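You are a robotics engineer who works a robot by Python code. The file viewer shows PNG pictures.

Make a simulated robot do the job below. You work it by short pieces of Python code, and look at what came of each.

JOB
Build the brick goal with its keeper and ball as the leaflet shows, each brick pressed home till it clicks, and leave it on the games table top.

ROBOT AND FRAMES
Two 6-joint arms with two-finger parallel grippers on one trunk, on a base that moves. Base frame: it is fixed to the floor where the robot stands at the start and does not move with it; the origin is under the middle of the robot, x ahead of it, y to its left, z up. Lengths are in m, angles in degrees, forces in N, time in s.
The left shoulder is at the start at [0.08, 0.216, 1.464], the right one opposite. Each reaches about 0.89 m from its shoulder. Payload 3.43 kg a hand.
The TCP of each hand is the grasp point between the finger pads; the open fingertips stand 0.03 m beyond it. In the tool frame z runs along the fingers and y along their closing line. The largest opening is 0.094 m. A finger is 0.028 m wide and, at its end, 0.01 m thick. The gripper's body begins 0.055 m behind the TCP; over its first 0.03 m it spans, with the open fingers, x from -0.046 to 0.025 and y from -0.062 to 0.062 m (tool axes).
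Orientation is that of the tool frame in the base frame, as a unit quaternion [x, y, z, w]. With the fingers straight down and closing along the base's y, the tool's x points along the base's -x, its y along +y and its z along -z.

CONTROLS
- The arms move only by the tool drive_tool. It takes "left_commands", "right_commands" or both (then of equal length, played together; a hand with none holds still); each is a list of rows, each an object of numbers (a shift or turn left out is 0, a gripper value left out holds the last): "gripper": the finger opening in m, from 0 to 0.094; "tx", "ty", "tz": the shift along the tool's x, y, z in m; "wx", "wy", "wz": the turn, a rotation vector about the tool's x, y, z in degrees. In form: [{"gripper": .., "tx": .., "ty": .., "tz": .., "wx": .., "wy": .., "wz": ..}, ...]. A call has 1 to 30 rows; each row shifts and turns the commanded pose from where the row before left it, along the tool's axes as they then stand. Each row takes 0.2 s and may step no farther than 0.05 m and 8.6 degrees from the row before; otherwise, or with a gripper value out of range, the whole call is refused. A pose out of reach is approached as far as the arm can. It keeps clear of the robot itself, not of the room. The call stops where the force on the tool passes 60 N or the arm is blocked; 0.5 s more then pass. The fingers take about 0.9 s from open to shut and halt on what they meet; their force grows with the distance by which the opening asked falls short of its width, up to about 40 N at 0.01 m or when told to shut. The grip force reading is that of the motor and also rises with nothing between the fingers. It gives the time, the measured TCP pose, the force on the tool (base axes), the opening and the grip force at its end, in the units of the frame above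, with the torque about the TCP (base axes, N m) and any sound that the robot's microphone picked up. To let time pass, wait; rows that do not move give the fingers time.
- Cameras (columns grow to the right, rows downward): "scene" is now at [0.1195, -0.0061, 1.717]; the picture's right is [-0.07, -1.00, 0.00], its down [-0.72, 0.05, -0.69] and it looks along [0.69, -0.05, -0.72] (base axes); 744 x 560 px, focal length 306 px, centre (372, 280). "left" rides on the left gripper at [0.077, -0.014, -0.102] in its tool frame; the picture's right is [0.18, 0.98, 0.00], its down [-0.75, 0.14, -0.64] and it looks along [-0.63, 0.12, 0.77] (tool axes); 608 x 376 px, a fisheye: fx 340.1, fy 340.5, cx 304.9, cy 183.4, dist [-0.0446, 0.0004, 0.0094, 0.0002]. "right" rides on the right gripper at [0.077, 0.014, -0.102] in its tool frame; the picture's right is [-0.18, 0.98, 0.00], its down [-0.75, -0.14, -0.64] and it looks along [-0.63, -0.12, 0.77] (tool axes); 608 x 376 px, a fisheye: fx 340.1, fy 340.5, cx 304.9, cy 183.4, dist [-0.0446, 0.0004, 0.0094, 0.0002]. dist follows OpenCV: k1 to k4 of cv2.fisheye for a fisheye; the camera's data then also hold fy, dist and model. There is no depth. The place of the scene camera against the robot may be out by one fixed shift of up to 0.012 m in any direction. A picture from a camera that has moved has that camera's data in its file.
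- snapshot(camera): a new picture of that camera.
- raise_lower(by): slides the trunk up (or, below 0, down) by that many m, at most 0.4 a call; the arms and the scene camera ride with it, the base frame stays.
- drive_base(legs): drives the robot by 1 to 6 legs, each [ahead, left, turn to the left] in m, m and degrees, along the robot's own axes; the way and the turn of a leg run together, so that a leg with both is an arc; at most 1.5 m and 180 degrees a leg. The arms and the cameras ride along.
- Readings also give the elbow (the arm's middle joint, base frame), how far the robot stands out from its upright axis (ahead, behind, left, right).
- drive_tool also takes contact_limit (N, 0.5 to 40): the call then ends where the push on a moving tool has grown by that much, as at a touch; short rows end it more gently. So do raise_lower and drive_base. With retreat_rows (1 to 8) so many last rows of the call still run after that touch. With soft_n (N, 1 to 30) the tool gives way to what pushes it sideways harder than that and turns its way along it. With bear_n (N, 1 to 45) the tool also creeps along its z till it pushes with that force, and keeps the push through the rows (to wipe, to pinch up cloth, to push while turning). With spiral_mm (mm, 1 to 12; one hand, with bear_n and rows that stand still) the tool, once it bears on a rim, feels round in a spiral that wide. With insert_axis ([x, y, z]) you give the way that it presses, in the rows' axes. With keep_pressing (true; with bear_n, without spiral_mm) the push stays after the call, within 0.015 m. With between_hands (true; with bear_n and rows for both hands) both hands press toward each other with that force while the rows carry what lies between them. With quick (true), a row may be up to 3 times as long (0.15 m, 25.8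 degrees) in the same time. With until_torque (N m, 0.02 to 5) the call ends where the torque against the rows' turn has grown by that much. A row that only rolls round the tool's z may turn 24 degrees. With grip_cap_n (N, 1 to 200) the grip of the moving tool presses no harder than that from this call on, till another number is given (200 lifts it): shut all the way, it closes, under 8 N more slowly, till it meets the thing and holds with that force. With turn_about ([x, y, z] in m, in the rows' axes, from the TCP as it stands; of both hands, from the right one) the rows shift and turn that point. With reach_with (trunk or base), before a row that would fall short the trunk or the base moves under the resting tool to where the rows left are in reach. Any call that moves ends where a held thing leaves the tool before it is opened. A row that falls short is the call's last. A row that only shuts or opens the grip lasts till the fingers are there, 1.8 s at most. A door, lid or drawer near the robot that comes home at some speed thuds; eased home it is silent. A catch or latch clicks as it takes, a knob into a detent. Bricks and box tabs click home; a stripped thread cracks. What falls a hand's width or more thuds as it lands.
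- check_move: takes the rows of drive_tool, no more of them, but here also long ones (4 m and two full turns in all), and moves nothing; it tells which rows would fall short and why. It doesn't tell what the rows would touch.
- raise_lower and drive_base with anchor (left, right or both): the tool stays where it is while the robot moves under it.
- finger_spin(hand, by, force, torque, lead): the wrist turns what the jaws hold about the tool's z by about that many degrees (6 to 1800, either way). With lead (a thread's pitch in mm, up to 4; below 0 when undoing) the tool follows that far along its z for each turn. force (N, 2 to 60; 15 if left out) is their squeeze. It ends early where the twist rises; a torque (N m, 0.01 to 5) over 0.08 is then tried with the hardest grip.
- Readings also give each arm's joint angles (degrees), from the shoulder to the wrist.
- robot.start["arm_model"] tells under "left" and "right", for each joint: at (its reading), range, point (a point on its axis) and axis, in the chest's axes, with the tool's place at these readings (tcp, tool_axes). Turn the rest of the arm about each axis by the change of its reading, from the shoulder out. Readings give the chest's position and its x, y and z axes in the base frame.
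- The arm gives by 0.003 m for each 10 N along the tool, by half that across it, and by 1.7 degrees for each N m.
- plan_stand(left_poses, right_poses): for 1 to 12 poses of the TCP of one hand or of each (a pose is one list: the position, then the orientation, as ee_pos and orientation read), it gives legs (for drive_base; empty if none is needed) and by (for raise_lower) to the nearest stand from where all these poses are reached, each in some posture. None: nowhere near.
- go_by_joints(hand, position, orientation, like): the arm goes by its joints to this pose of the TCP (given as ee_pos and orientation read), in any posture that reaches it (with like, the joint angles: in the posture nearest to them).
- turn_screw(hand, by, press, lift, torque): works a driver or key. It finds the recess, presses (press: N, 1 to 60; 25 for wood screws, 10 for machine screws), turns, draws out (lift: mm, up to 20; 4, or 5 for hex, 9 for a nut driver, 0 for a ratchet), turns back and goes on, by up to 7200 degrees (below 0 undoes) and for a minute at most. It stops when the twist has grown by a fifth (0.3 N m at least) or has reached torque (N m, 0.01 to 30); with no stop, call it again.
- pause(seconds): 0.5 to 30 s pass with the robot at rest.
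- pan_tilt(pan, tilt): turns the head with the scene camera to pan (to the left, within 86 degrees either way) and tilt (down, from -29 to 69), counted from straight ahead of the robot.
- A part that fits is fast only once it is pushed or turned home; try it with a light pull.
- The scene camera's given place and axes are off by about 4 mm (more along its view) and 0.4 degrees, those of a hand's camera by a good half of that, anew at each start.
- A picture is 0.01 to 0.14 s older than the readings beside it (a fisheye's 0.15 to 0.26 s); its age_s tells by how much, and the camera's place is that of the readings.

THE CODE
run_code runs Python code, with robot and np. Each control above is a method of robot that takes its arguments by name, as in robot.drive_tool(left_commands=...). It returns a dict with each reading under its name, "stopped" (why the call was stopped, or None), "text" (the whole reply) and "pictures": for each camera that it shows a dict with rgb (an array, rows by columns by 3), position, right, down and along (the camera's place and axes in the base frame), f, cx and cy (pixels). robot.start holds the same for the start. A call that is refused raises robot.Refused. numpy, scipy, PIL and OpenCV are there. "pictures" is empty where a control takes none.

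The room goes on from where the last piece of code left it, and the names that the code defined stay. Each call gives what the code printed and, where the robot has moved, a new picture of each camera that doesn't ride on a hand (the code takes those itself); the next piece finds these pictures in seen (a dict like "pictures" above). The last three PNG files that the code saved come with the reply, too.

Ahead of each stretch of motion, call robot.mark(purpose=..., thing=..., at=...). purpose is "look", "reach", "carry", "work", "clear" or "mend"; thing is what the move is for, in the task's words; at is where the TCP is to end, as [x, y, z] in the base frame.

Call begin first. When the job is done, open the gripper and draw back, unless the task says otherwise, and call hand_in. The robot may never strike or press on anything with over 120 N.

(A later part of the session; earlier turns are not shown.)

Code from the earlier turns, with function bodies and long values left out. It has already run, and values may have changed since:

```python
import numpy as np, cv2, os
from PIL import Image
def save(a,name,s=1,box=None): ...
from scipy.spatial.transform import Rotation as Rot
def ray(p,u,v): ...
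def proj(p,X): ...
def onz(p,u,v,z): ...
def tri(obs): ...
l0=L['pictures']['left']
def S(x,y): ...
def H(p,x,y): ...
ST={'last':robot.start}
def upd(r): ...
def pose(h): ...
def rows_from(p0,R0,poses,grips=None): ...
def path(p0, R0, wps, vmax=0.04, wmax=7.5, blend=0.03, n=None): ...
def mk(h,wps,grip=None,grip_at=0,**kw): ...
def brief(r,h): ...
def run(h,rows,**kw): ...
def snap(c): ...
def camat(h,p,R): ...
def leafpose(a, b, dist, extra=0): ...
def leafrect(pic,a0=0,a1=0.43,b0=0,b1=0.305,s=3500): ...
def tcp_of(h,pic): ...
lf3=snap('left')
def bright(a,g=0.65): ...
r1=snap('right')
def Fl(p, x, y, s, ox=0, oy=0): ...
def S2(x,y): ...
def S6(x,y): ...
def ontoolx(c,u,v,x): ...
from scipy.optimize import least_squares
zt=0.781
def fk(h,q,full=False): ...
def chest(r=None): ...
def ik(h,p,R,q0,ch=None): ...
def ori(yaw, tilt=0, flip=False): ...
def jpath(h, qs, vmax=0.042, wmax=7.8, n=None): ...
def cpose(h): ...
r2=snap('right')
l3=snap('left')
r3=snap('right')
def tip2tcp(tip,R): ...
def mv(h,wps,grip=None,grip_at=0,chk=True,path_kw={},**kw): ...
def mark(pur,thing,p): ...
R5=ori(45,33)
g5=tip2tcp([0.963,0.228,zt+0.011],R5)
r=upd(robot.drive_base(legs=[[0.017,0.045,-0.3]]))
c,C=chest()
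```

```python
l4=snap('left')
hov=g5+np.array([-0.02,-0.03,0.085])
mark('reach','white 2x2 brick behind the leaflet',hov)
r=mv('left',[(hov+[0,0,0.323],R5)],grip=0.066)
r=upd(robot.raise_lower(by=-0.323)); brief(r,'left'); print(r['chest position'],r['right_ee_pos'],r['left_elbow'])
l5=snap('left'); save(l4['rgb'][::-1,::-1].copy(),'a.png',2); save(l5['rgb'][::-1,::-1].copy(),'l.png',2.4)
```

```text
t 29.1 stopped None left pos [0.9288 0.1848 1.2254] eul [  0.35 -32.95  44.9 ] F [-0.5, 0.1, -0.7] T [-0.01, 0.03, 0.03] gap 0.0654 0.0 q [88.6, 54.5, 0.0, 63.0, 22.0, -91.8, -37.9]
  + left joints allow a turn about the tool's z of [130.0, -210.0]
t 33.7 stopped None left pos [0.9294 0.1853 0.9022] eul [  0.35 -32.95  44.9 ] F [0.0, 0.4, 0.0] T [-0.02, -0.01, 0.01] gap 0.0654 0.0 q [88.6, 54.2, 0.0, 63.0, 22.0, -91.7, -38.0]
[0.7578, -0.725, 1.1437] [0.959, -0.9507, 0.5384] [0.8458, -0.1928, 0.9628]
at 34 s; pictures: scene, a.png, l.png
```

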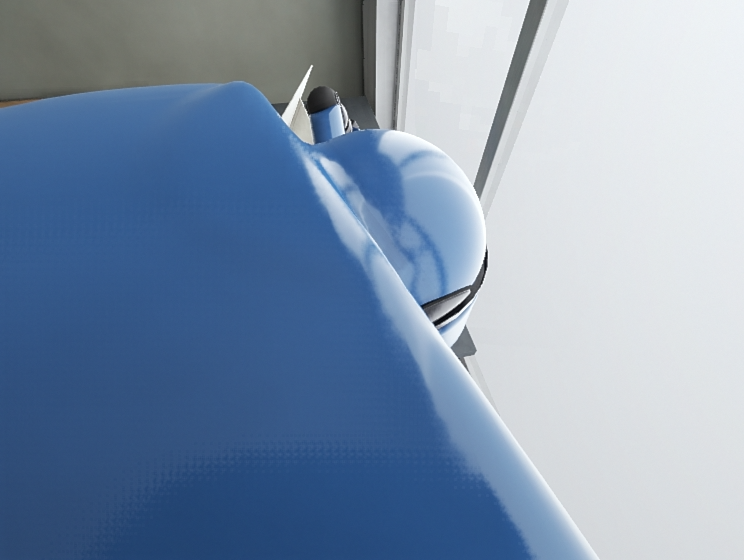

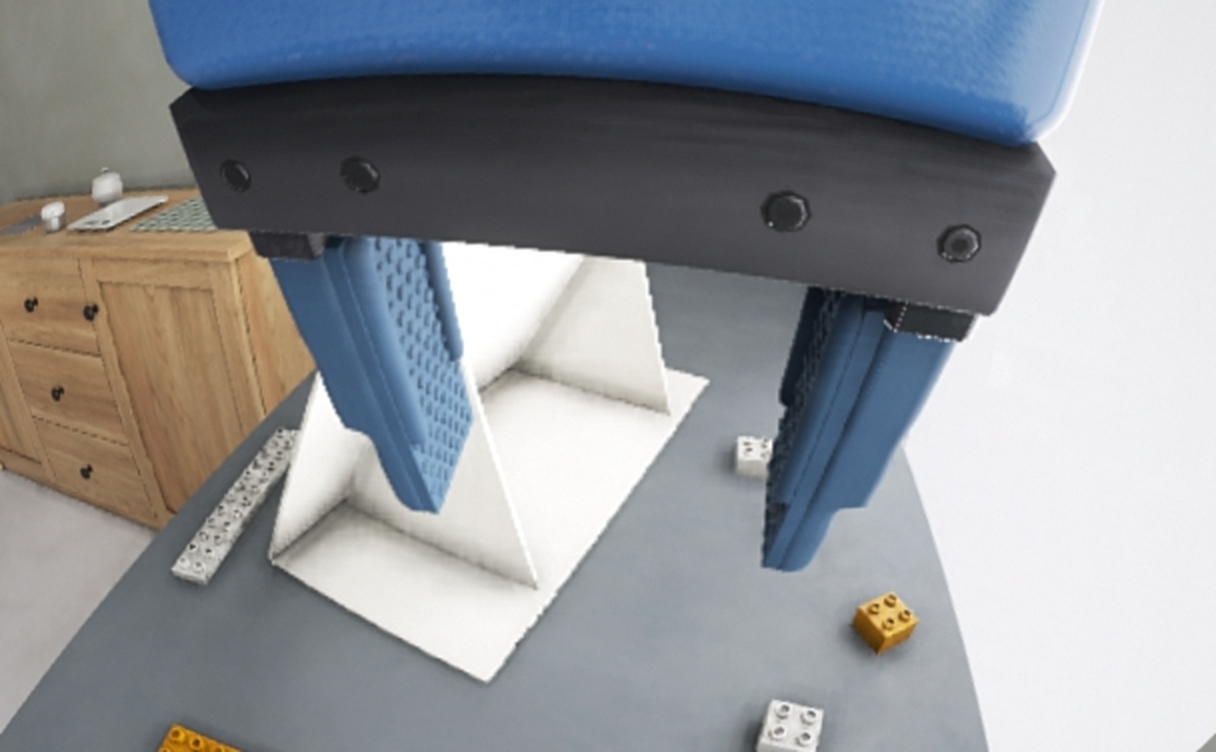

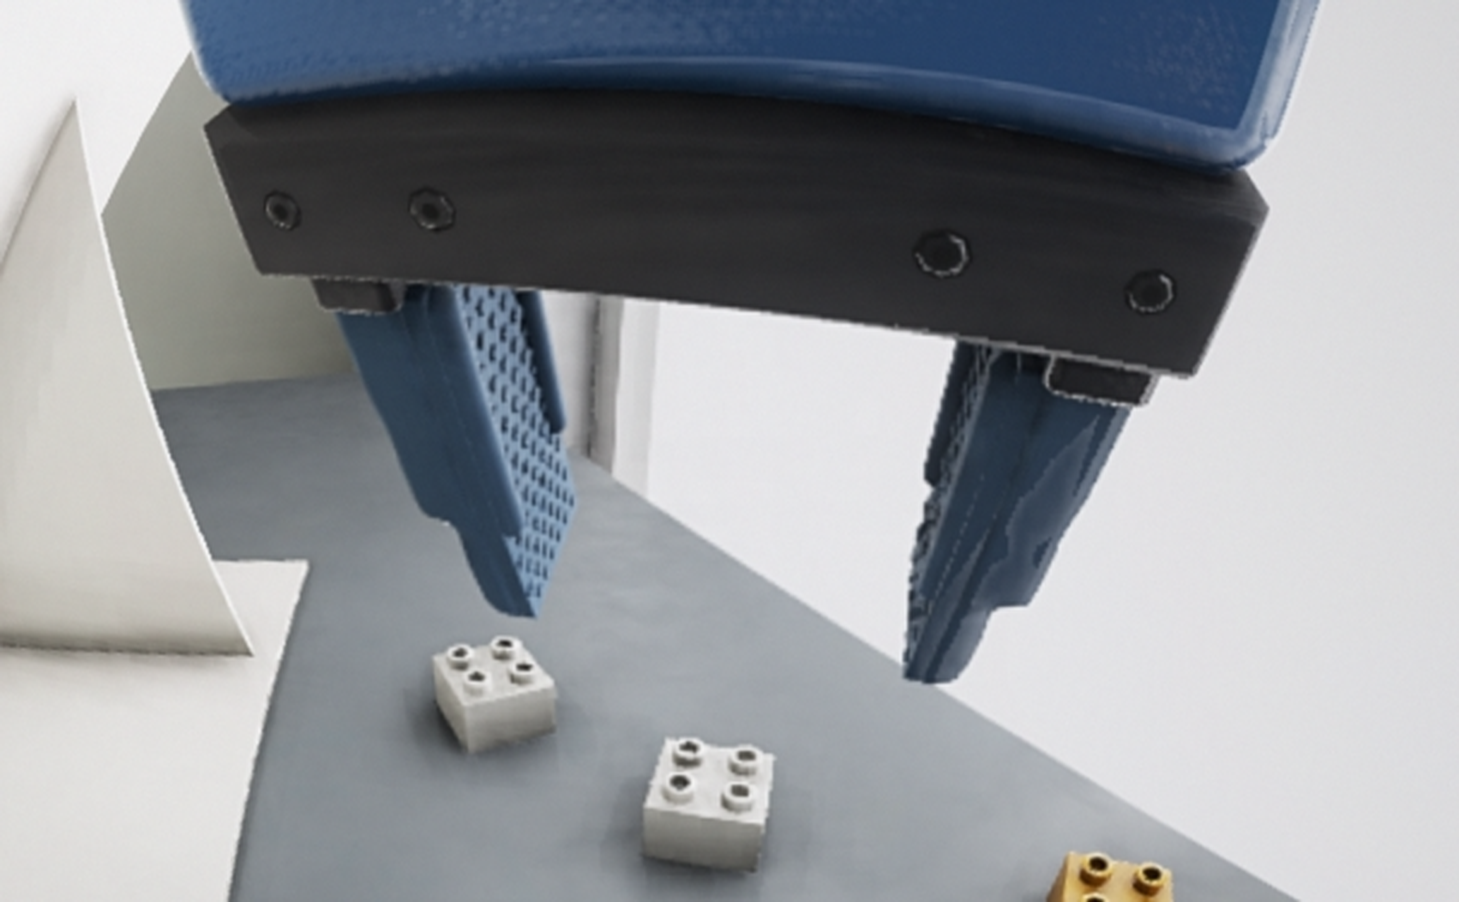

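```python
from scipy.optimize import minimize
from scipy.ndimage import map_coordinates, gaussian_filter
DIM=dict(P=0.016,H=0.0192,sr=0.0047,ir=0.0029,sh=0.0044,gap=0.0001)
def part(nx,ny,h,studs=True,rnd=False):
    # edge samples in the part frame (origin: bottom centre): points, tangents, two face normals, kind
    P=DIM['P']; a,b=nx*P/2-DIM['gap'],ny*P/2-DIM['gap']; E=[]
    def line(p,q,n1,n2,kind):
        p,q=np.array(p),np.array(q); L=np.linalg.norm(q-p); n=max(3,int(L/0.0015))
        for s in (np.arange(n)+.5)/n: E.append(np.r_[p+(q-p)*s,(q-p)/L,n1,n2,kind])
    def circ(cx,cy,z,r,n,kind,side=False):
        for t in np.arange(n)*2*np.pi/n:
            d=[np.cos(t),np.sin(t),0]
            E.append(np.r_[cx+r*d[0],cy+r*d[1],z,-d[1],d[0],0,(d if side else [0,0,1]),(d if side else [0,0,1]),kind])
    if rnd:
        circ(0,0,h,a,30,0); circ(0,0,0,a,30,1,True)
    else:
        for s in(-1,1):
            for z,nz,k in((h,1,0),(0,-1,1)):
                line([-a,s*b,z],[a,s*b,z],[0,s,0],[0,0,nz],k); line([s*a,-b,z],[s*a,b,z],[s,0,0],[0,0,nz],k)
            for t in(-1,1): line([s*a,t*b,0],[s*a,t*b,h],[s,0,0],[0,t,0],2)
    if studs:
        for i in range(nx):
            for j in range(ny):
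                cx,cy=(i-(nx-1)/2)*P,(j-(ny-1)/2)*P
                circ(cx,cy,h+DIM['sh'],DIM['sr'],12,3); circ(cx,cy,h+DIM['sh'],DIM['ir'],12,4); circ(cx,cy,h,DIM['sr'],12,5,True)
    return np.array(E)
def box(c,R,half): return (np.array(c,float),R.as_matrix(),np.array(half,float))
def occluded(o,X,boxes):
    m=np.zeros(len(X),bool)
    for c,M,hf in boxes:
        oo=(o-c)@M; d=(X-o)@M; d[np.abs(d)<1e-12]=1e-12
        t1=(-hf-oo)/d; t2=(hf-oo)/d; lo=np.minimum(t1,t2).max(1); hi=np.maximum(t1,t2).min(1)
        m|=(lo<hi)&(lo<0.999)&(hi>0)
    return m
def handboxes(h,pic,gap):
    p,R=tcp_of(h,pic); B=[box(p+R.apply([-0.01,0,-0.08]),R,[0.0365,0.064,0.026])]
    for s in(-1,1):
        B.append(box(p+R.apply([0,s*(gap/2+0.0055),0.015]),R,[0.0145,0.0065,0.016]))
        B.append(box(p+R.apply([0,s*(gap/2+0.007),-0.027]),R,[0.017,0.0095,0.03]))
    return B
def grads(pic,sig):
    key=('g',sig)
    if key not in pic:
        a=np.sqrt(pic['rgb'].astype(float)/255.)*255
        pic[key]=np.stack([gaussian_filter(a,(sig,sig,0),order=o) for o in((0,1,0),(1,0,0))])
    return pic[key]
def visible(pic,E,p,R,boxes):
    X=R.apply(E[:,:3])+p; o=np.array(pic['position']); v=o-X; v/=np.linalg.norm(v,axis=1)[:,None]
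    m=((R.apply(E[:,6:9])*v).sum(1)>0.05)|((R.apply(E[:,9:12])*v).sum(1)>0.05)
    uv=proj(pic,X); m&=(uv[:,0]>2)&(uv[:,0]<pic['rgb'].shape[1]-3)&(uv[:,1]>2)&(uv[:,1]<pic['rgb'].shape[0]-3)
    if boxes: m&=~occluded(o,X,boxes)
    return E[m]
def escore(pic,E,p,R,sig,raw=False):
    X=R.apply(E[:,:3])+p; uv=proj(pic,X); t=proj(pic,X+R.apply(E[:,3:6])*1e-4)-uv
    n=np.stack([-t[:,1],t[:,0]],1); n/=np.linalg.norm(n,axis=1)[:,None]+1e-12
    G=grads(pic,sig); g=0
    for c in range(3):
        g=g+(map_coordinates(G[0,:,:,c],uv[:,::-1].T,order=1,mode='nearest')*n[:,0]+map_coordinates(G[1,:,:,c],uv[:,::-1].T,order=1,mode='nearest')*n[:,1])**2
    s=np.log1p(np.sqrt(g/3)*sig/2.0)
    return s if raw else s.mean()
def Rz(a): return Rot.from_euler('z',a,degrees=True)
def fit(pic,E,p,R,dof='xyr',boxes=None,search=0,sigs=(1.5,0.8),rs=(0,)):
    # dof: x,y,z shifts (part axes), r yaw, a,b tilts
    p=np.array(p,float)
    def ap(v,p,R):
        d=dict(zip(dof,v)); g=lambda k:d.get(k,0.)
        return p+R.apply([g('x'),g('y'),g('z')])*1e-3, R*Rot.from_rotvec(np.array([g('a'),g('b'),g('r')])*1e-3/max(0.016,np.abs(E[:,:2]).max()))
    if search:
        best=[]
        for a in rs:
            Ra=R*Rz(a); Ev=visible(pic,E,p,Ra,boxes); Ev=Ev[::max(1,len(Ev)//150)]
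            for dx in np.arange(-search,search+.1,1.0):
                for dy in np.arange(-search,search+.1,1.0):
                    q=p+R.apply([dx,dy,0])*1e-3; best.append((escore(pic,Ev,q,Ra,1.2),q,Ra))
        _,p,R=max(best,key=lambda t:t[0])
    for sig in sigs:
        Ev=visible(pic,E,p,R,boxes); n=len(dof)
        s=minimize(lambda v:-escore(pic,Ev,*ap(v,p,R),sig),np.zeros(n),method='Nelder-Mead',options=dict(initial_simplex=np.r_[np.zeros((1,n)),np.eye(n)*0.5*sig],xatol=0.01,fatol=1e-5,maxiter=1500))
        p,R=ap(s.x,p,R)
    return p,R,-s.fun
def yaw(R): return float(np.degrees(np.arctan2(R.as_matrix()[1,0],R.as_matrix()[0,0])))
def overlay(pic,items,name,boxes=None,pad=25,s=None,g=0.8,crop=None,both=True):
    pts=[proj(pic,R.apply(visible(pic,E,p,R,bx[0] if bx else boxes)[:,:3])+p) for E,p,R,*bx in items]
    allp=np.concatenate(pts); Hh_,W_=pic['rgb'].shape[:2]
    x0,y0=np.maximum(allp.min(0)-pad,0).astype(int); x1,y1=np.minimum(allp.max(0)+pad,[W_,Hh_]).astype(int)
    if crop: x0,y0,x1,y1=crop
    s=s or max(2,min(9,int(760/max(x1-x0,(y1-y0)*0.8))))
    a=cv2.resize(bright(pic['rgb'],g)[y0:y1,x0:x1],None,fx=s,fy=s,interpolation=cv2.INTER_CUBIC); b=a.copy()
    for k,uv in enumerate(pts):
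        for u,v in uv: cv2.circle(b,(int(round(((u-x0+.5)*s-.5)*8)),int(round(((v-y0+.5)*s-.5)*8))),10,[(255,0,0),(0,255,255),(255,0,255),(255,255,0)][k%4],-1,cv2.LINE_AA,3)
    if pic.get('model')=='fisheye': a,b=a[::-1,::-1],b[::-1,::-1]
    Image.fromarray(np.concatenate([a,b],1) if both else b.copy()).save(name)
B22=part(2,2,DIM['H'])
X=np.array([onz(*Fl(l5,*q,2.4),zt+0.0192) for q in [(667,738),(774,755),(765,822),(645,806)]]); print(X,np.linalg.norm(X-np.roll(X,1,0),axis=1))
c5=X.mean(0); c5[2]=zt
p5,Q5,s=fit(l5,B22,c5,Rz(45),'xyzr',search=3,rs=(-8,-4,0,4,8)); print(p5,yaw(Q5),s)
X=np.array([onz(*Fl(l5,*q,2.4),zt+0.0236) for q in [(459,652),(505,643),(523,667),(476,677)]]); c6=X.mean(0); c6[2]=zt; print(X)
p6_,Q6,s=fit(l5,B22,c6,Rz(0),'xyzr',search=3,rs=(-15,-10,-5,0,5,10)); print(p6_,yaw(Q6),s)
overlay(l5,[(B22,p5,Q5)],'a.png',pad=12); overlay(l5,[(B22,p6_,Q6)],'b.png',pad=12)
```

```text
[[0.9667 0.2471 0.8002]
 [0.9894 0.2252 0.8002]
 [0.9688 0.2033 0.8002]
 [0.9451 0.224  0.8002]] [0.0317 0.0316 0.0301 0.0315]
[0.9681 0.2259 0.7796] 47.00589703214616 1.7717357489529084
[[0.9253 0.3102 0.8046]
 [0.9419 0.3101 0.8046]
 [0.9415 0.294  0.8046]
 [0.9253 0.2941 0.8046]]
[0.9345 0.3046 0.7794] -0.033193611727573326 1.6272883218426173
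at 34 s; pictures: a.png, b.png
```

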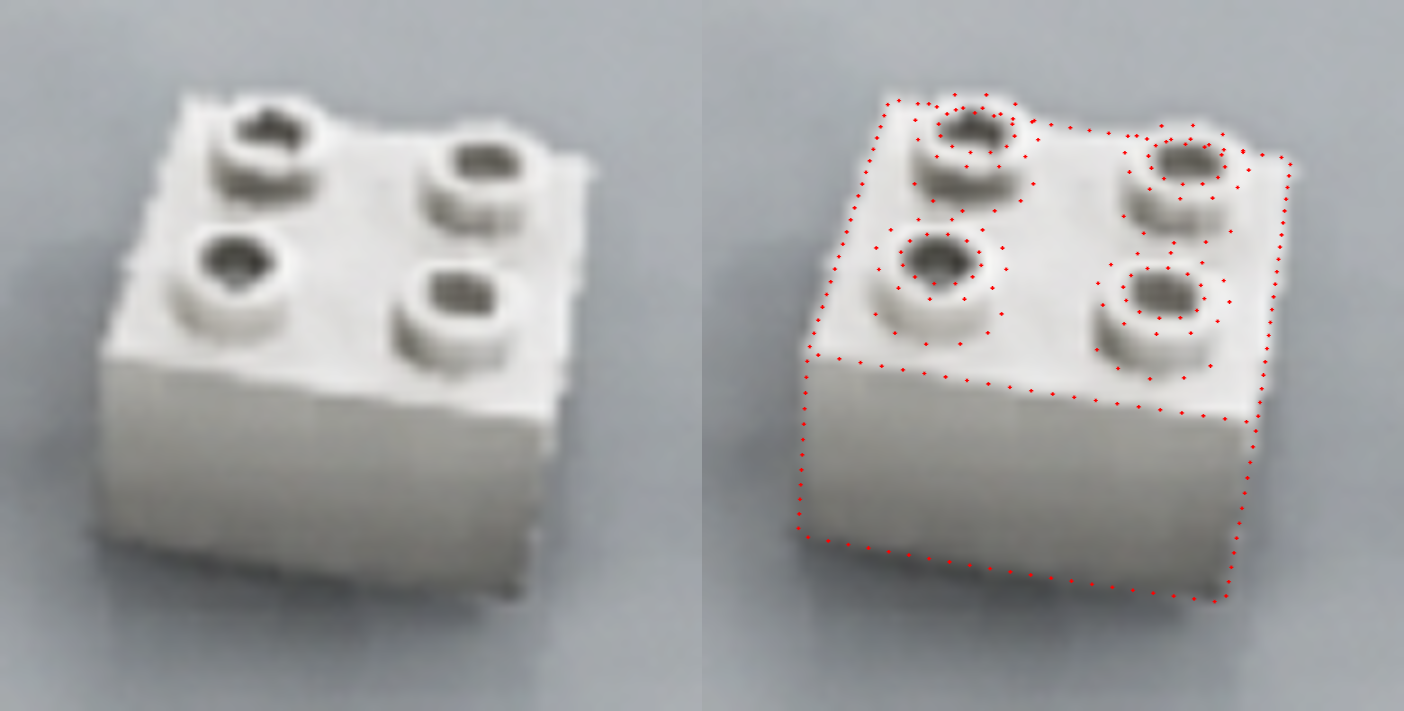

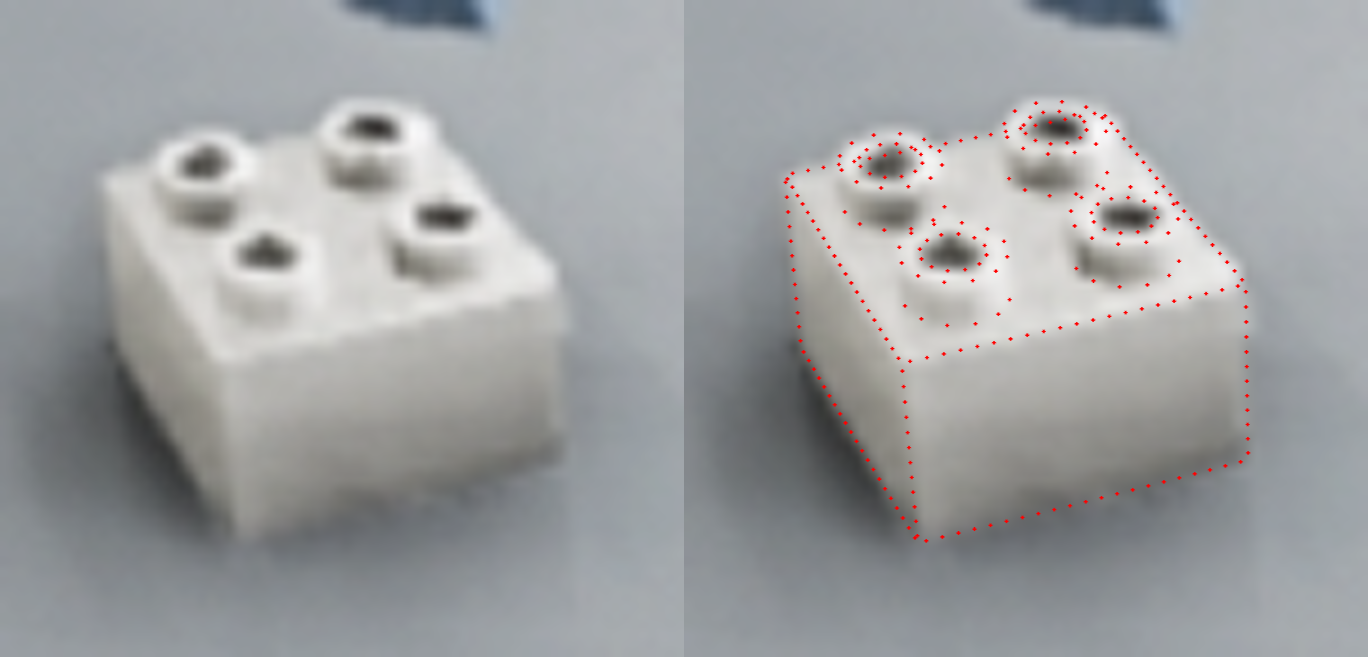

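```python
zt=0.780
def nominal(h):
    s=-1 if h=='left' else 1; az=np.radians(10.62); pt=np.radians(39.9)
    al=np.array([-np.sin(pt)*np.cos(az),-s*np.sin(pt)*np.sin(az),np.cos(pt)]); ri=np.array([-s*np.sin(az),np.cos(az),0]); dn=np.cross(al,ri)
    return np.array([0.0768,s*0.0144,-0.1018]),np.array([ri,dn,al]).T
NOM={h:nominal(h) for h in('left','right')}; CAM=dict(NOM); print(NOM)
def ony(c,u,v,y):
    o,d=ray(c,u,v); return o+d*(y-o[1])/d[1]
cl=camat('left',np.zeros(3),Rot.identity()); cr=camat('right',np.zeros(3),Rot.identity())
for q in [(541,646),(613,462)]: print('L+',ony(cl,*Fl(l0,*q,4,60,90)[1:],0.047))
for q in [(1398,778)]: print('L-',ony(cl,*Fl(l0,*q,4,60,90)[1:],-0.047))
for q in [(997,607),(949,497)]: print('R-',ony(cr,*Fl(r1,*q,2.4)[1:],-0.047))
for q in [(479,694),(476,573)]: print('R+',ony(cr,*Fl(r1,*q,2.4)[1:],0.047))
save(bright(r2['rgb'][::-1,::-1].copy(),0.9),'a.png',10,(130,190,220,305))
save(bright(r2['rgb'][::-1,::-1].copy(),0.9),'b.png',10,(385,160,475,275))
```

```text
{'left': (array([ 0.0768, -0.0144, -0.1018]), array([[ 0.1843, -0.754 , -0.6305],
       [ 0.9829,  0.1414,  0.1182],
       [ 0.    , -0.6414,  0.7672]])), 'right': (array([ 0.0768,  0.0144, -0.1018]), array([[-0.1843, -0.754 , -0.6305],
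       [ 0.9829, -0.1414, -0.1182],
       [ 0.    , -0.6414,  0.7672]]))}
L+ [0.0136 0.047  0.0281]
L+ [-0.0127  0.047   0.0273]
L- [ 0.0161 -0.047   0.0205]
R- [ 0.0174 -0.047   0.0231]
R- [-0.0091 -0.047   0.0241]
R+ [0.0153 0.047  0.0273]
R+ [-0.0107  0.047   0.0277]
at 34 s; pictures: a.png, b.png
```

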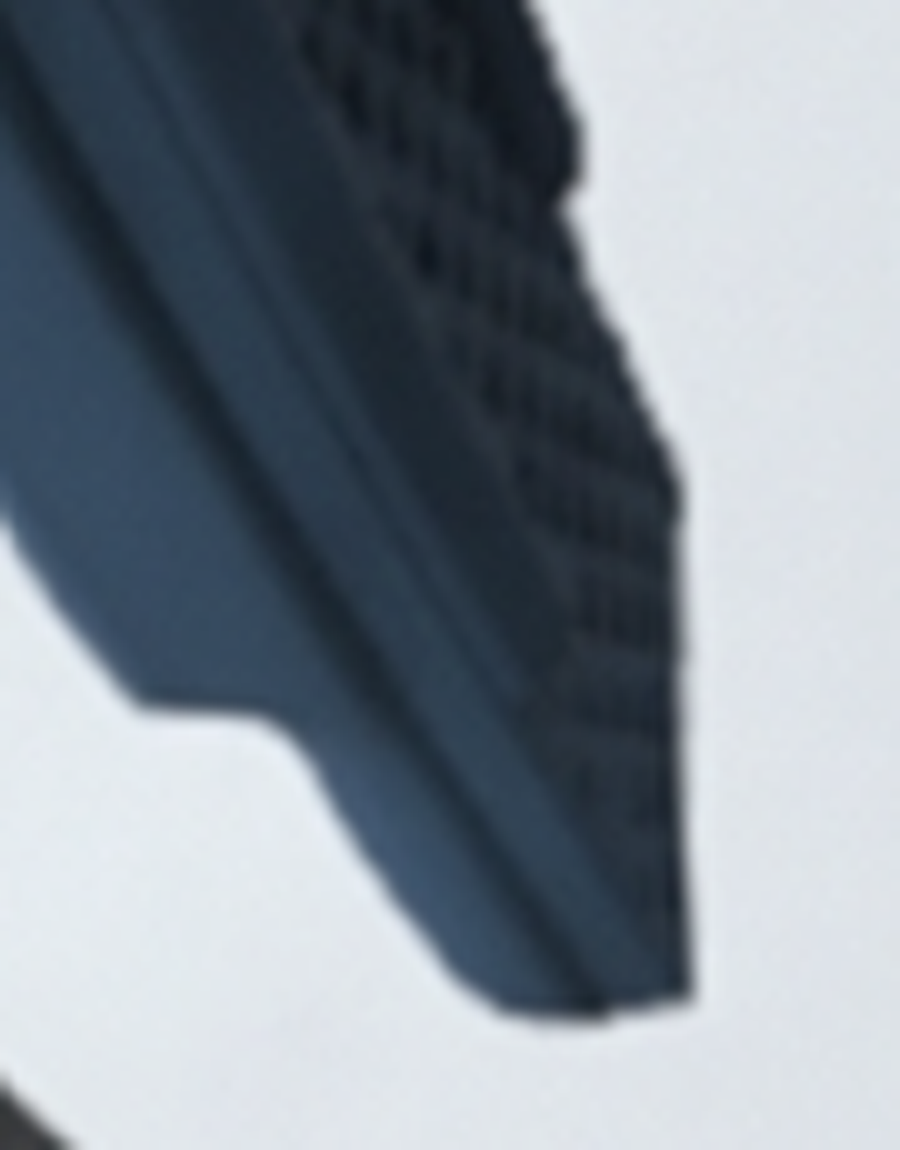

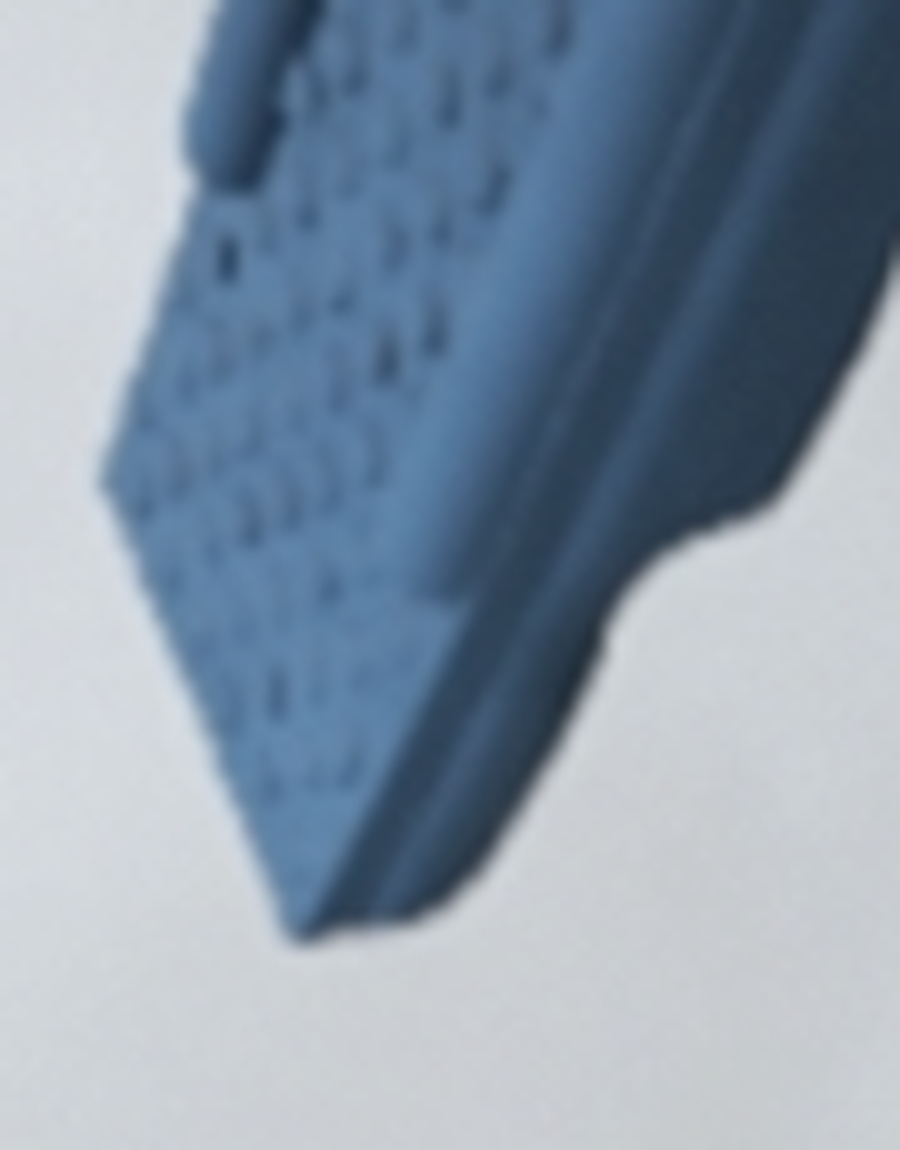

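```python
def calib(h,obs):
    def f(v):
        c=camat(h,np.zeros(3),Rot.identity()); c['position']=NOM[h][0]+v[:3]*1e-3
        return np.r_[np.concatenate([proj(c,[sx*v[3]*1e-3,sy*(g/2+0.0005),0.03])[0]-[u,vv] for (sx,sy,g,(_,u,vv)) in obs])]
    s=least_squares(f,[0,0,0,13.5]); return s.x,np.round(s.fun,2)
oR=[(1,1,0.094,Fl(r2,695,1000,10,130,190)),(-1,1,0.094,Fl(r2,684,487,10,130,190)),(1,-1,0.094,Fl(r2,299,945,10,385,160)),(-1,-1,0.094,Fl(r2,101,482,10,385,160))]
oL=[(1,1,0.0938,Fl(l0,541,646,4,60,90)),(-1,1,0.0938,Fl(l0,613,462,4,60,90)),(1,-1,0.0938,Fl(l0,1398,778,4,60,90)),
    (1,1,0.0654,Fl(l5,538,617,2.4)),(-1,1,0.0654,Fl(l5,578,497,2.4)),(1,-1,0.0654,Fl(l5,904,679,2.4)),(1,-1,0.0696,Fl(l3,245,826,8,350,180)),
    (1,1,0.0032,Fl(lf3,584,1126,7,210,110)),(1,-1,0.0032,Fl(lf3,654,1141,7,210,110))]
vR=calib('right',oR); vL=calib('left',oL); print(vR,vL)
OFF={'left':vL[0][:3]*1e-3,'right':vR[0][:3]*1e-3}
def shot(h):
    pic=snap(h); p,R=tcp_of(h,pic); pic['tcp']=p; pic['R']=R; pic['position']=np.array(pic['position'])+R.apply(OFF[h]); pic['hand']=h
    pic['gap']=ST['last'][h+'_finger_gap']; return pic
def handboxes(pic,gap=None):
    p,R=pic['tcp'],pic['R']; gap=gap or pic['gap']; B=[box(p+R.apply([-0.01,0,-0.08]),R,[0.0365,0.064,0.026])]
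    for s in(-1,1):
        B.append(box(p+R.apply([0,s*(gap/2+0.0058),0.015]),R,[0.0143,0.0058,0.0155]))
        B.append(box(p+R.apply([0,s*(gap/2+0.007),-0.027]),R,[0.017,0.0090,0.032]))
    return B
def go(pic,wps,grip=None,grip_at=0,extra=[],chk=True,path_kw={},**kw):
    # plan from the pose that a picture was taken at
    h=pic['hand']; ps=path(pic['tcp'],pic['R'],wps,**path_kw); g=[None]*len(ps)
    if grip is not None: g[min(grip_at,len(ps)-1)]=grip
    rows=rows_from(pic['tcp'],pic['R'],ps,g)+list(extra)
    if chk:
        t=robot.check_move(**{h+'_commands':rows})['text']
        if 'every row' not in t: print(t); raise RuntimeError('not in reach')
    return run(h,rows,**kw)
l5=shot('left')
p5,Q5,s=fit(l5,B22,p5,Q5,'xyzr',search=3); print(p5,yaw(Q5),s)
p6_,Q6,s=fit(l5,B22,p6_,Q6,'xyzr',search=3); print(p6_,yaw(Q6),s)
```

```text
(array([-2.8189,  0.5826,  3.2065, 13.2099]), array([-0.21, -0.48,  0.21,  0.23,  0.47,  0.37, -0.42, -0.08])) (array([-0.6246,  0.9173,  3.5619, 13.5374]), array([ 0.36,  0.6 , -0.77,  1.25,  0.67, -1.96,  0.42,  0.01, -0.18, -1.59,  0.2 ,  0.33, -0.84, -0.09, -0.11,  0.46,  0.05,  0.95]))
[0.9692 0.2283 0.777 ] 47.00429132344171 1.791098205863745
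[0.9356 0.307  0.7768] -0.045916316904514795 1.647303143178709
at 34 s; pictures: none, as the robot has not moved
```

```python
zt=0.777
R5=ori(47,33); u5=Rz(47).apply([1,0,0]); g5=tip2tcp(np.r_[p5[:2],zt+0.0115]+0.008*u5,R5)
mark('reach','white 2x2 brick behind the leaflet',g5)
r=go(l5,[(g5+[-0.004,-0.004,0.03],R5),(g5,R5)],path_kw=dict(vmax=0.025,blend=0.015),extra=[{},{'gripper':0.0}])
l6=shot('left'); print(l6['tcp'],g5)
q,Q,s=fit(l6,B22,p5,Q5,'xyzr',handboxes(l6),search=3); print(q,yaw(Q),s, l6['R'].inv().apply(q+[0,0,0.0096]-l6['tcp']))
overlay(l6,[(B22,q,Q)],'a.png',handboxes(l6),pad=30)
```

```text
t 36.1 stopped None left pos [0.9616 0.2208 0.8127] eul [ -0.   -33.04  46.82] F [0.8, -0.7, 1.5] T [-0.01, 0.05, -0.04] gap 0.0307 40.3 q [85.7, 60.3, 0.0, 34.3, 21.5, -69.2, -42.1]
  + left_mean force [-0.27, -0.09, 0.64]
  + right_mean force [0.14, -0.13, 0.0]
  + left joints allow a turn about the tool's z of [130.0, -210.0]
[0.9619 0.222  0.8127] [0.9636 0.2222 0.8137]
[0.9681 0.2295 0.7778] 47.46052873455252 1.920574466529472 [0.0057 0.0006 0.0265]
at 36 s; pictures: scene, a.png
```

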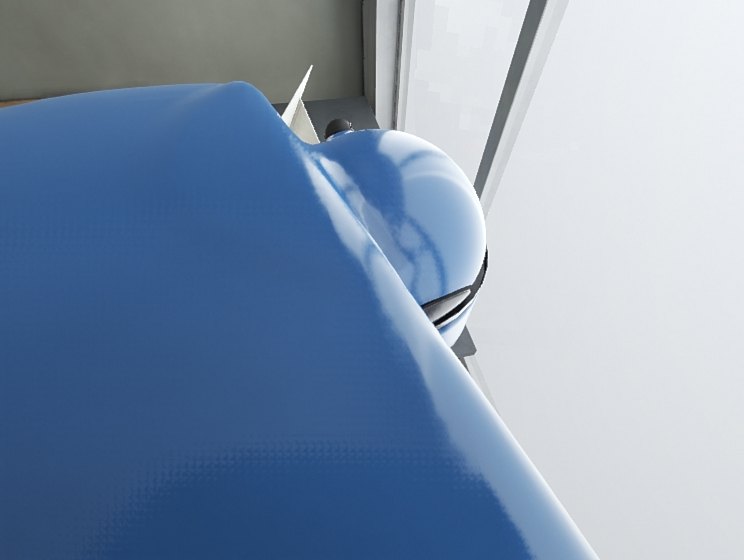

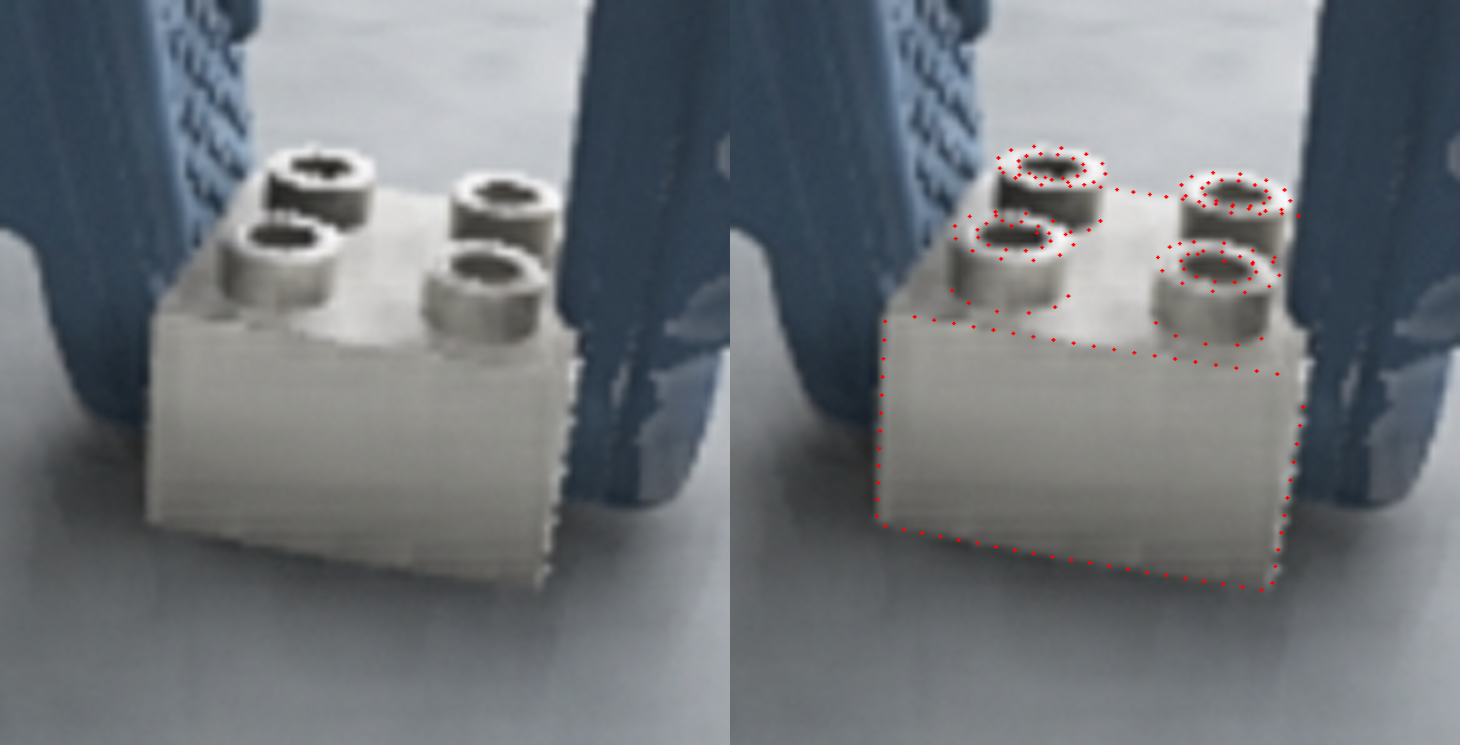

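```python
def held(pic,p,Q): return pic['R'].inv().apply(p-pic['tcp']), pic['R'].inv()*Q
def tcp_for(hd,p,Q):
    R=Q*hd[1].inv(); return np.array(p)-R.apply(hd[0]),R
hd=held(l6,q,Q)
sp,sR_=tcp_for(hd,[0.955,-0.055,zt+0.0008],Rz(78))
c,C=chest()
print(ik('left',sp,sR_,[80,20,0,100,0,-60,0],(np.array([c[0],c[1],1.31]),C)))
mark('carry','white 2x2 brick',sp)
r=upd(robot.raise_lower(by=0.17)); brief(r,'left')
p,R=pose('left')
r=mv('left',[(sp+[0,0.06,0.10],sR_),(sp+[0,0,0.035],sR_)])
l7=shot('left'); save(l7['rgb'][::-1,::-1].copy(),'l.png',2.4); print(r['left_elbow'])
```

```text
(array([ 74.5372,  -0.9986,   0.    , 104.374 ,  -1.576 , -70.3908,   2.8196]), np.float64(1.7944789959805766e-13), array([ 0.8451, -0.4798,  0.9472]))
t 38.7 stopped None left pos [0.9624 0.2227 0.9811] eul [ -0.   -33.04  46.82] F [0.5, 0.0, 0.6] T [0.02, 0.02, 0.01] gap 0.0306 39.8 q [85.7, 60.4, 0.0, 34.7, 21.4, -69.7, -41.9]
t 41.2 stopped None left pos [ 0.9513 -0.0687  0.8488] eul [ -0.24 -33.18  77.45] F [0.3, 0.9, 0.1] T [0.04, -0.01, 0.01] gap 0.0306 40.5 q [74.9, -0.3, 0.0, 110.3, -1.0, -77.0, 2.2]
  + left joints allow a turn about the tool's z of [170.0, -170.0]
[0.8446, -0.4775, 0.9477]
at 41 s; pictures: scene, l.png
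```

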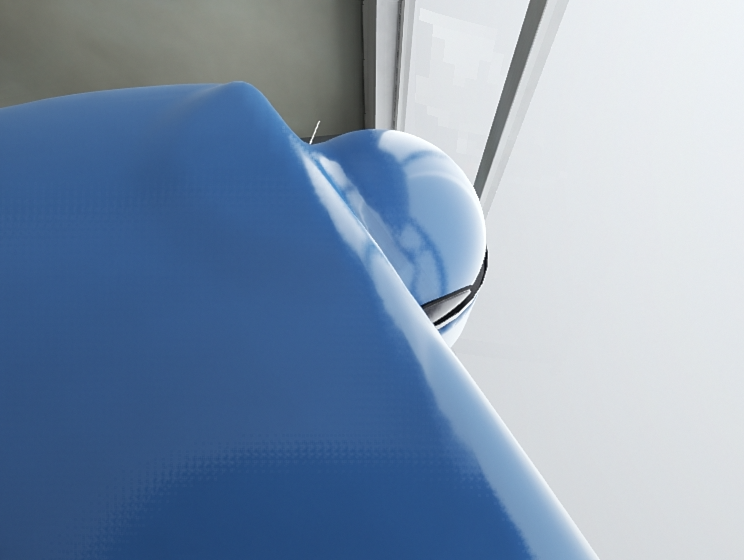

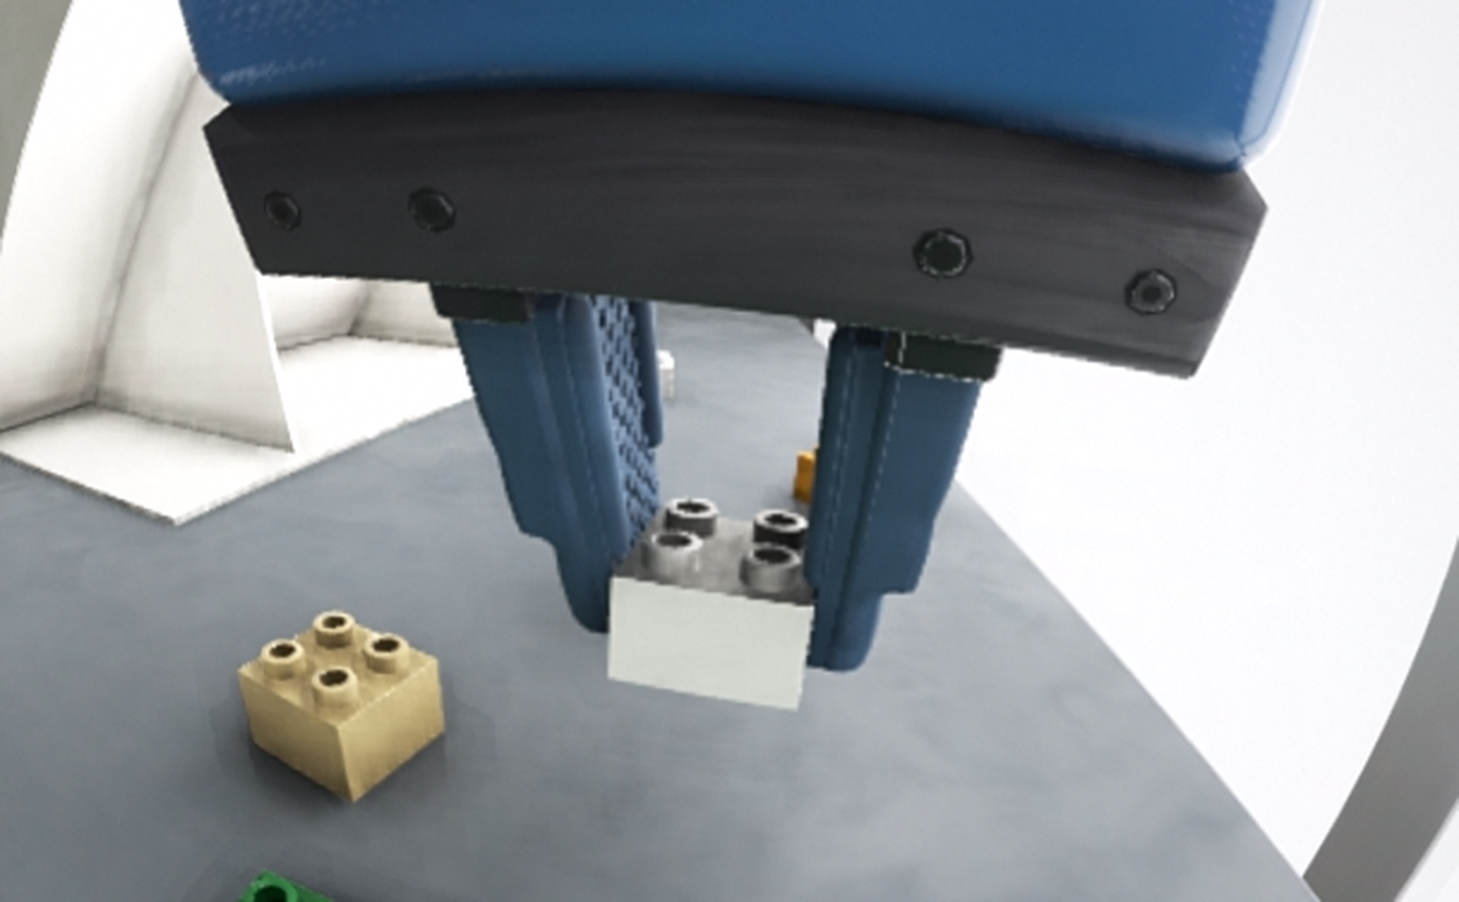

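```python
X=np.array([onz(*Fl(l7,*q,2.4),zt+0.0236) for q in [(283,651),(333,622),(385,645),(334,677)]]); ct_=X.mean(0); ct_[2]=zt; d=X[1]-X[0]
pt_,Qt,s=fit(l7,B22,ct_,Rz(np.degrees(np.arctan2(d[1],d[0]))),'xyzr',search=3); print('tan',pt_,yaw(Qt),s)
LOC={'tan':(pt_,yaw(Qt))}
r=go(l7,[(sp+[0,0,-0.004],sR_)],path_kw=dict(vmax=0.005),contact_limit=3)
print(pose('left')[0],sp)
```

```text
tan [ 0.8767 -0.0478  0.7774] 65.42520328308267 1.7984229124208038
t 43.8 stopped stopped in row 10 (left hand): the force on the tool changed by as much as was asked; the commanded pose now lies on the row's line, as far along as the tool got left pos [ 0.9542 -0.0641  0.8124] eul [  0.08 -32.73  77.61] F [0.3, 0.0, 0.0] T [0.0, 0.01, 0.0] gap 0.0306 40.2 q [74.4, -0.4, 0.0, 104.1, -1.9, -71.0, 3.2]
  + left joints allow a turn about the tool's z of [170.0, -170.0]
  + stopped in row 10 (left hand) the force on the tool changed by as much as was asked; the commanded pose now lies on the row's line, as far along as the tool got
[ 0.9542 -0.0641  0.8124] [ 0.9534 -0.0646  0.8127]
at 44 s; pictures: scene
```

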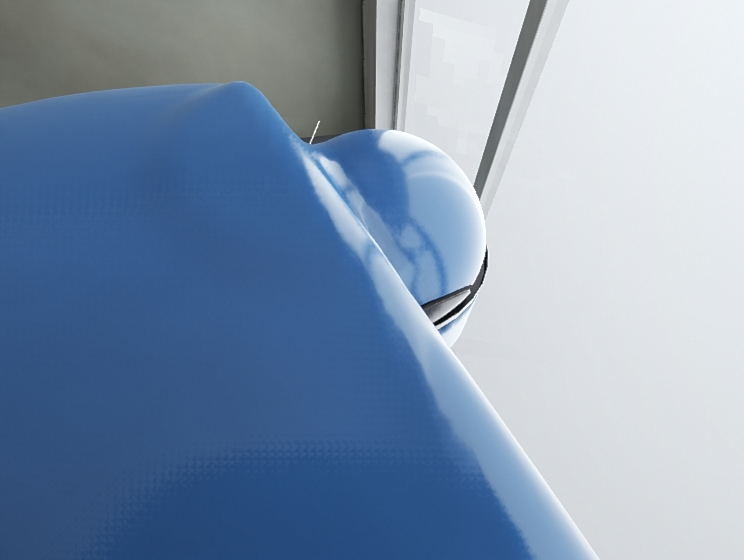

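```python
LOC['w5']=(np.array([0.955,-0.055,zt]),78)
R6=ori(89,46); g6=tip2tcp([0.9356,0.315,zt+0.0135],R6)
c,C=chest(); print(ik('left',g6,R6,[85,70,0,30,0,-30,0],(np.array([c[0],c[1],1.135]),C)))
hov=g6+[0,-0.02,0.06]
p,R=pose('left')
mark('clear','white 2x2 brick',p+[0,0,0.06])
r=run('left',[{'gripper':0.056}])
mark('reach','white 2x2 brick behind the leaflet',hov)
r=mv('left',[(p+[0,0,0.075],R),(hov+[0,0,0.177],R6)],grip=0.058,grip_at=5)
r=upd(robot.raise_lower(by=-0.177)); brief(r,'left'); print(r['chest position'],r['left_elbow'])
l8=shot('left')
p6_,Q6,s=fit(l8,B22,p6_,Q6,'xyzr',handboxes(l8),search=4); print(p6_,yaw(Q6),s)
overlay(l8,[(B22,p6_,Q6)],'a.png',handboxes(l8),pad=60)
```

```text
(array([ 81.58  ,  68.7842,   0.    ,  12.4765,  -8.9547, -35.3911,  12.3647]), np.float64(3.304956349649365), array([ 0.8874, -0.1628,  1.0384]))
t 44.7 stopped None left pos [ 0.9541 -0.0643  0.8124] eul [  0.08 -32.73  77.61] F [-0.8, -1.4, 2.0] T [-0.03, 0.01, 0.0] gap 0.0554 0.0 q [74.4, -0.4, 0.0, 104.1, -1.9, -71.0, 3.2]
  + left_mean force [-0.55, -0.15, 0.79]
  + right_mean force [0.02, 0.07, 0.01]
  + left joints allow a turn about the tool's z of [170.0, -170.0]
t 48.2 stopped None left pos [0.9362 0.2723 1.0489] eul [ -0.19 -45.8   89.2 ] F [-0.3, 0.0, 0.0] T [0.01, 0.02, 0.02] gap 0.0584 0.1 q [81.3, 57.8, 0.0, 47.0, -6.4, -59.4, 8.7]
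  + left joints allow a turn about the tool's z of [180.0, -160.0]
t 50.9 stopped None left pos [0.9361 0.273  0.8731] eul [ -0.19 -45.8   89.2 ] F [0.4, 0.3, -0.4] T [0.04, -0.01, -0.03] gap 0.0584 0.0 q [81.3, 57.8, 0.0, 46.6, -6.4, -58.9, 8.8]
[0.7584, -0.7266, 1.1353] [0.8878, -0.1854, 0.9746]
[0.9322 0.3058 0.7775] -0.08611055141695327 1.7744325066754063
at 51 s; pictures: scene, a.png
```

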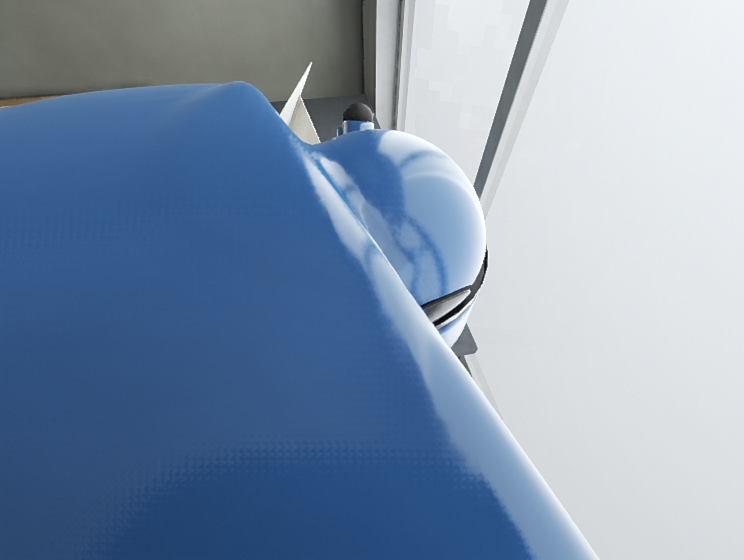

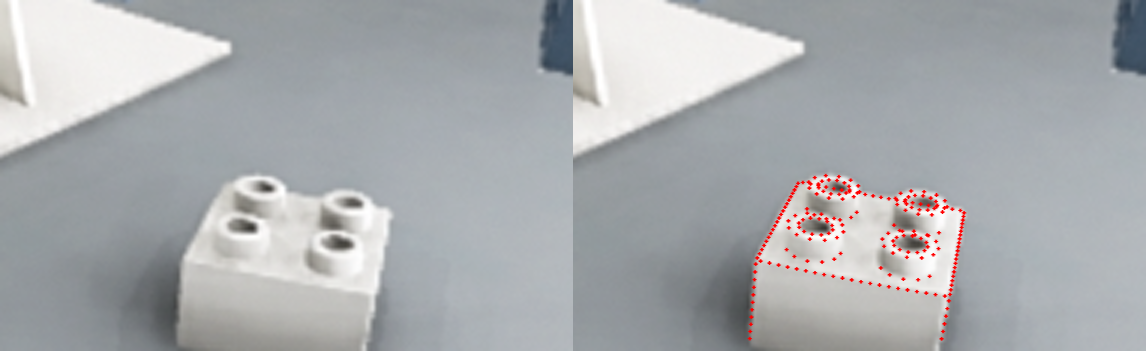

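```python
R6=ori(90,50); g6=tip2tcp([p6_[0],p6_[1]+0.008,zt+0.0142],R6)
print(ik('left',g6,R6,[85,70,0,30,0,-30,0]))
mark('reach','white 2x2 brick behind the leaflet',g6)
r=go(l8,[(g6+[0,-0.004,0.025],R6),(g6,R6)],path_kw=dict(vmax=0.015,blend=0.012),extra=[{},{'gripper':0.0}])
l9=shot('left'); print(l9['tcp'],g6,r['left_elbow'])
q,Q,s=fit(l9,B22,p6_,Q6,'xyzr',handboxes(l9),search=3); print(q,yaw(Q),s, l9['R'].inv().apply(q+[0,0,0.0096]-l9['tcp']))
overlay(l9,[(B22,q,Q)],'a.png',handboxes(l9),pad=30)
```

```text
(array([ 81.5244,  61.449 ,   0.    ,  25.7649, -10.4233, -37.965 ,  13.6386]), np.float64(4.565258136888065e-12), array([ 0.8864, -0.1782,  0.9947]))
t 53.5 stopped None left pos [0.9323 0.2906 0.8102] eul [  0.05 -50.2   89.89] F [0.2, 0.4, 0.9] T [0.0, 0.01, 0.0] gap 0.0305 40.1 q [81.5, 60.5, 0.0, 27.6, -10.3, -38.7, 13.4]
  + left_mean force [-0.15, -0.72, 0.77]
  + right_mean force [-0.13, 0.07, 0.1]
  + left joints allow a turn about the tool's z of [180.0, -160.0]
[0.9327 0.2901 0.8104] [0.9322 0.2908 0.8105] [0.8848, -0.1806, 0.9913]
[0.9323 0.3073 0.78  ] 0.7496032872031432 1.4709151433999497 [0.005  0.0004 0.0265]
at 54 s; pictures: scene, a.png
```

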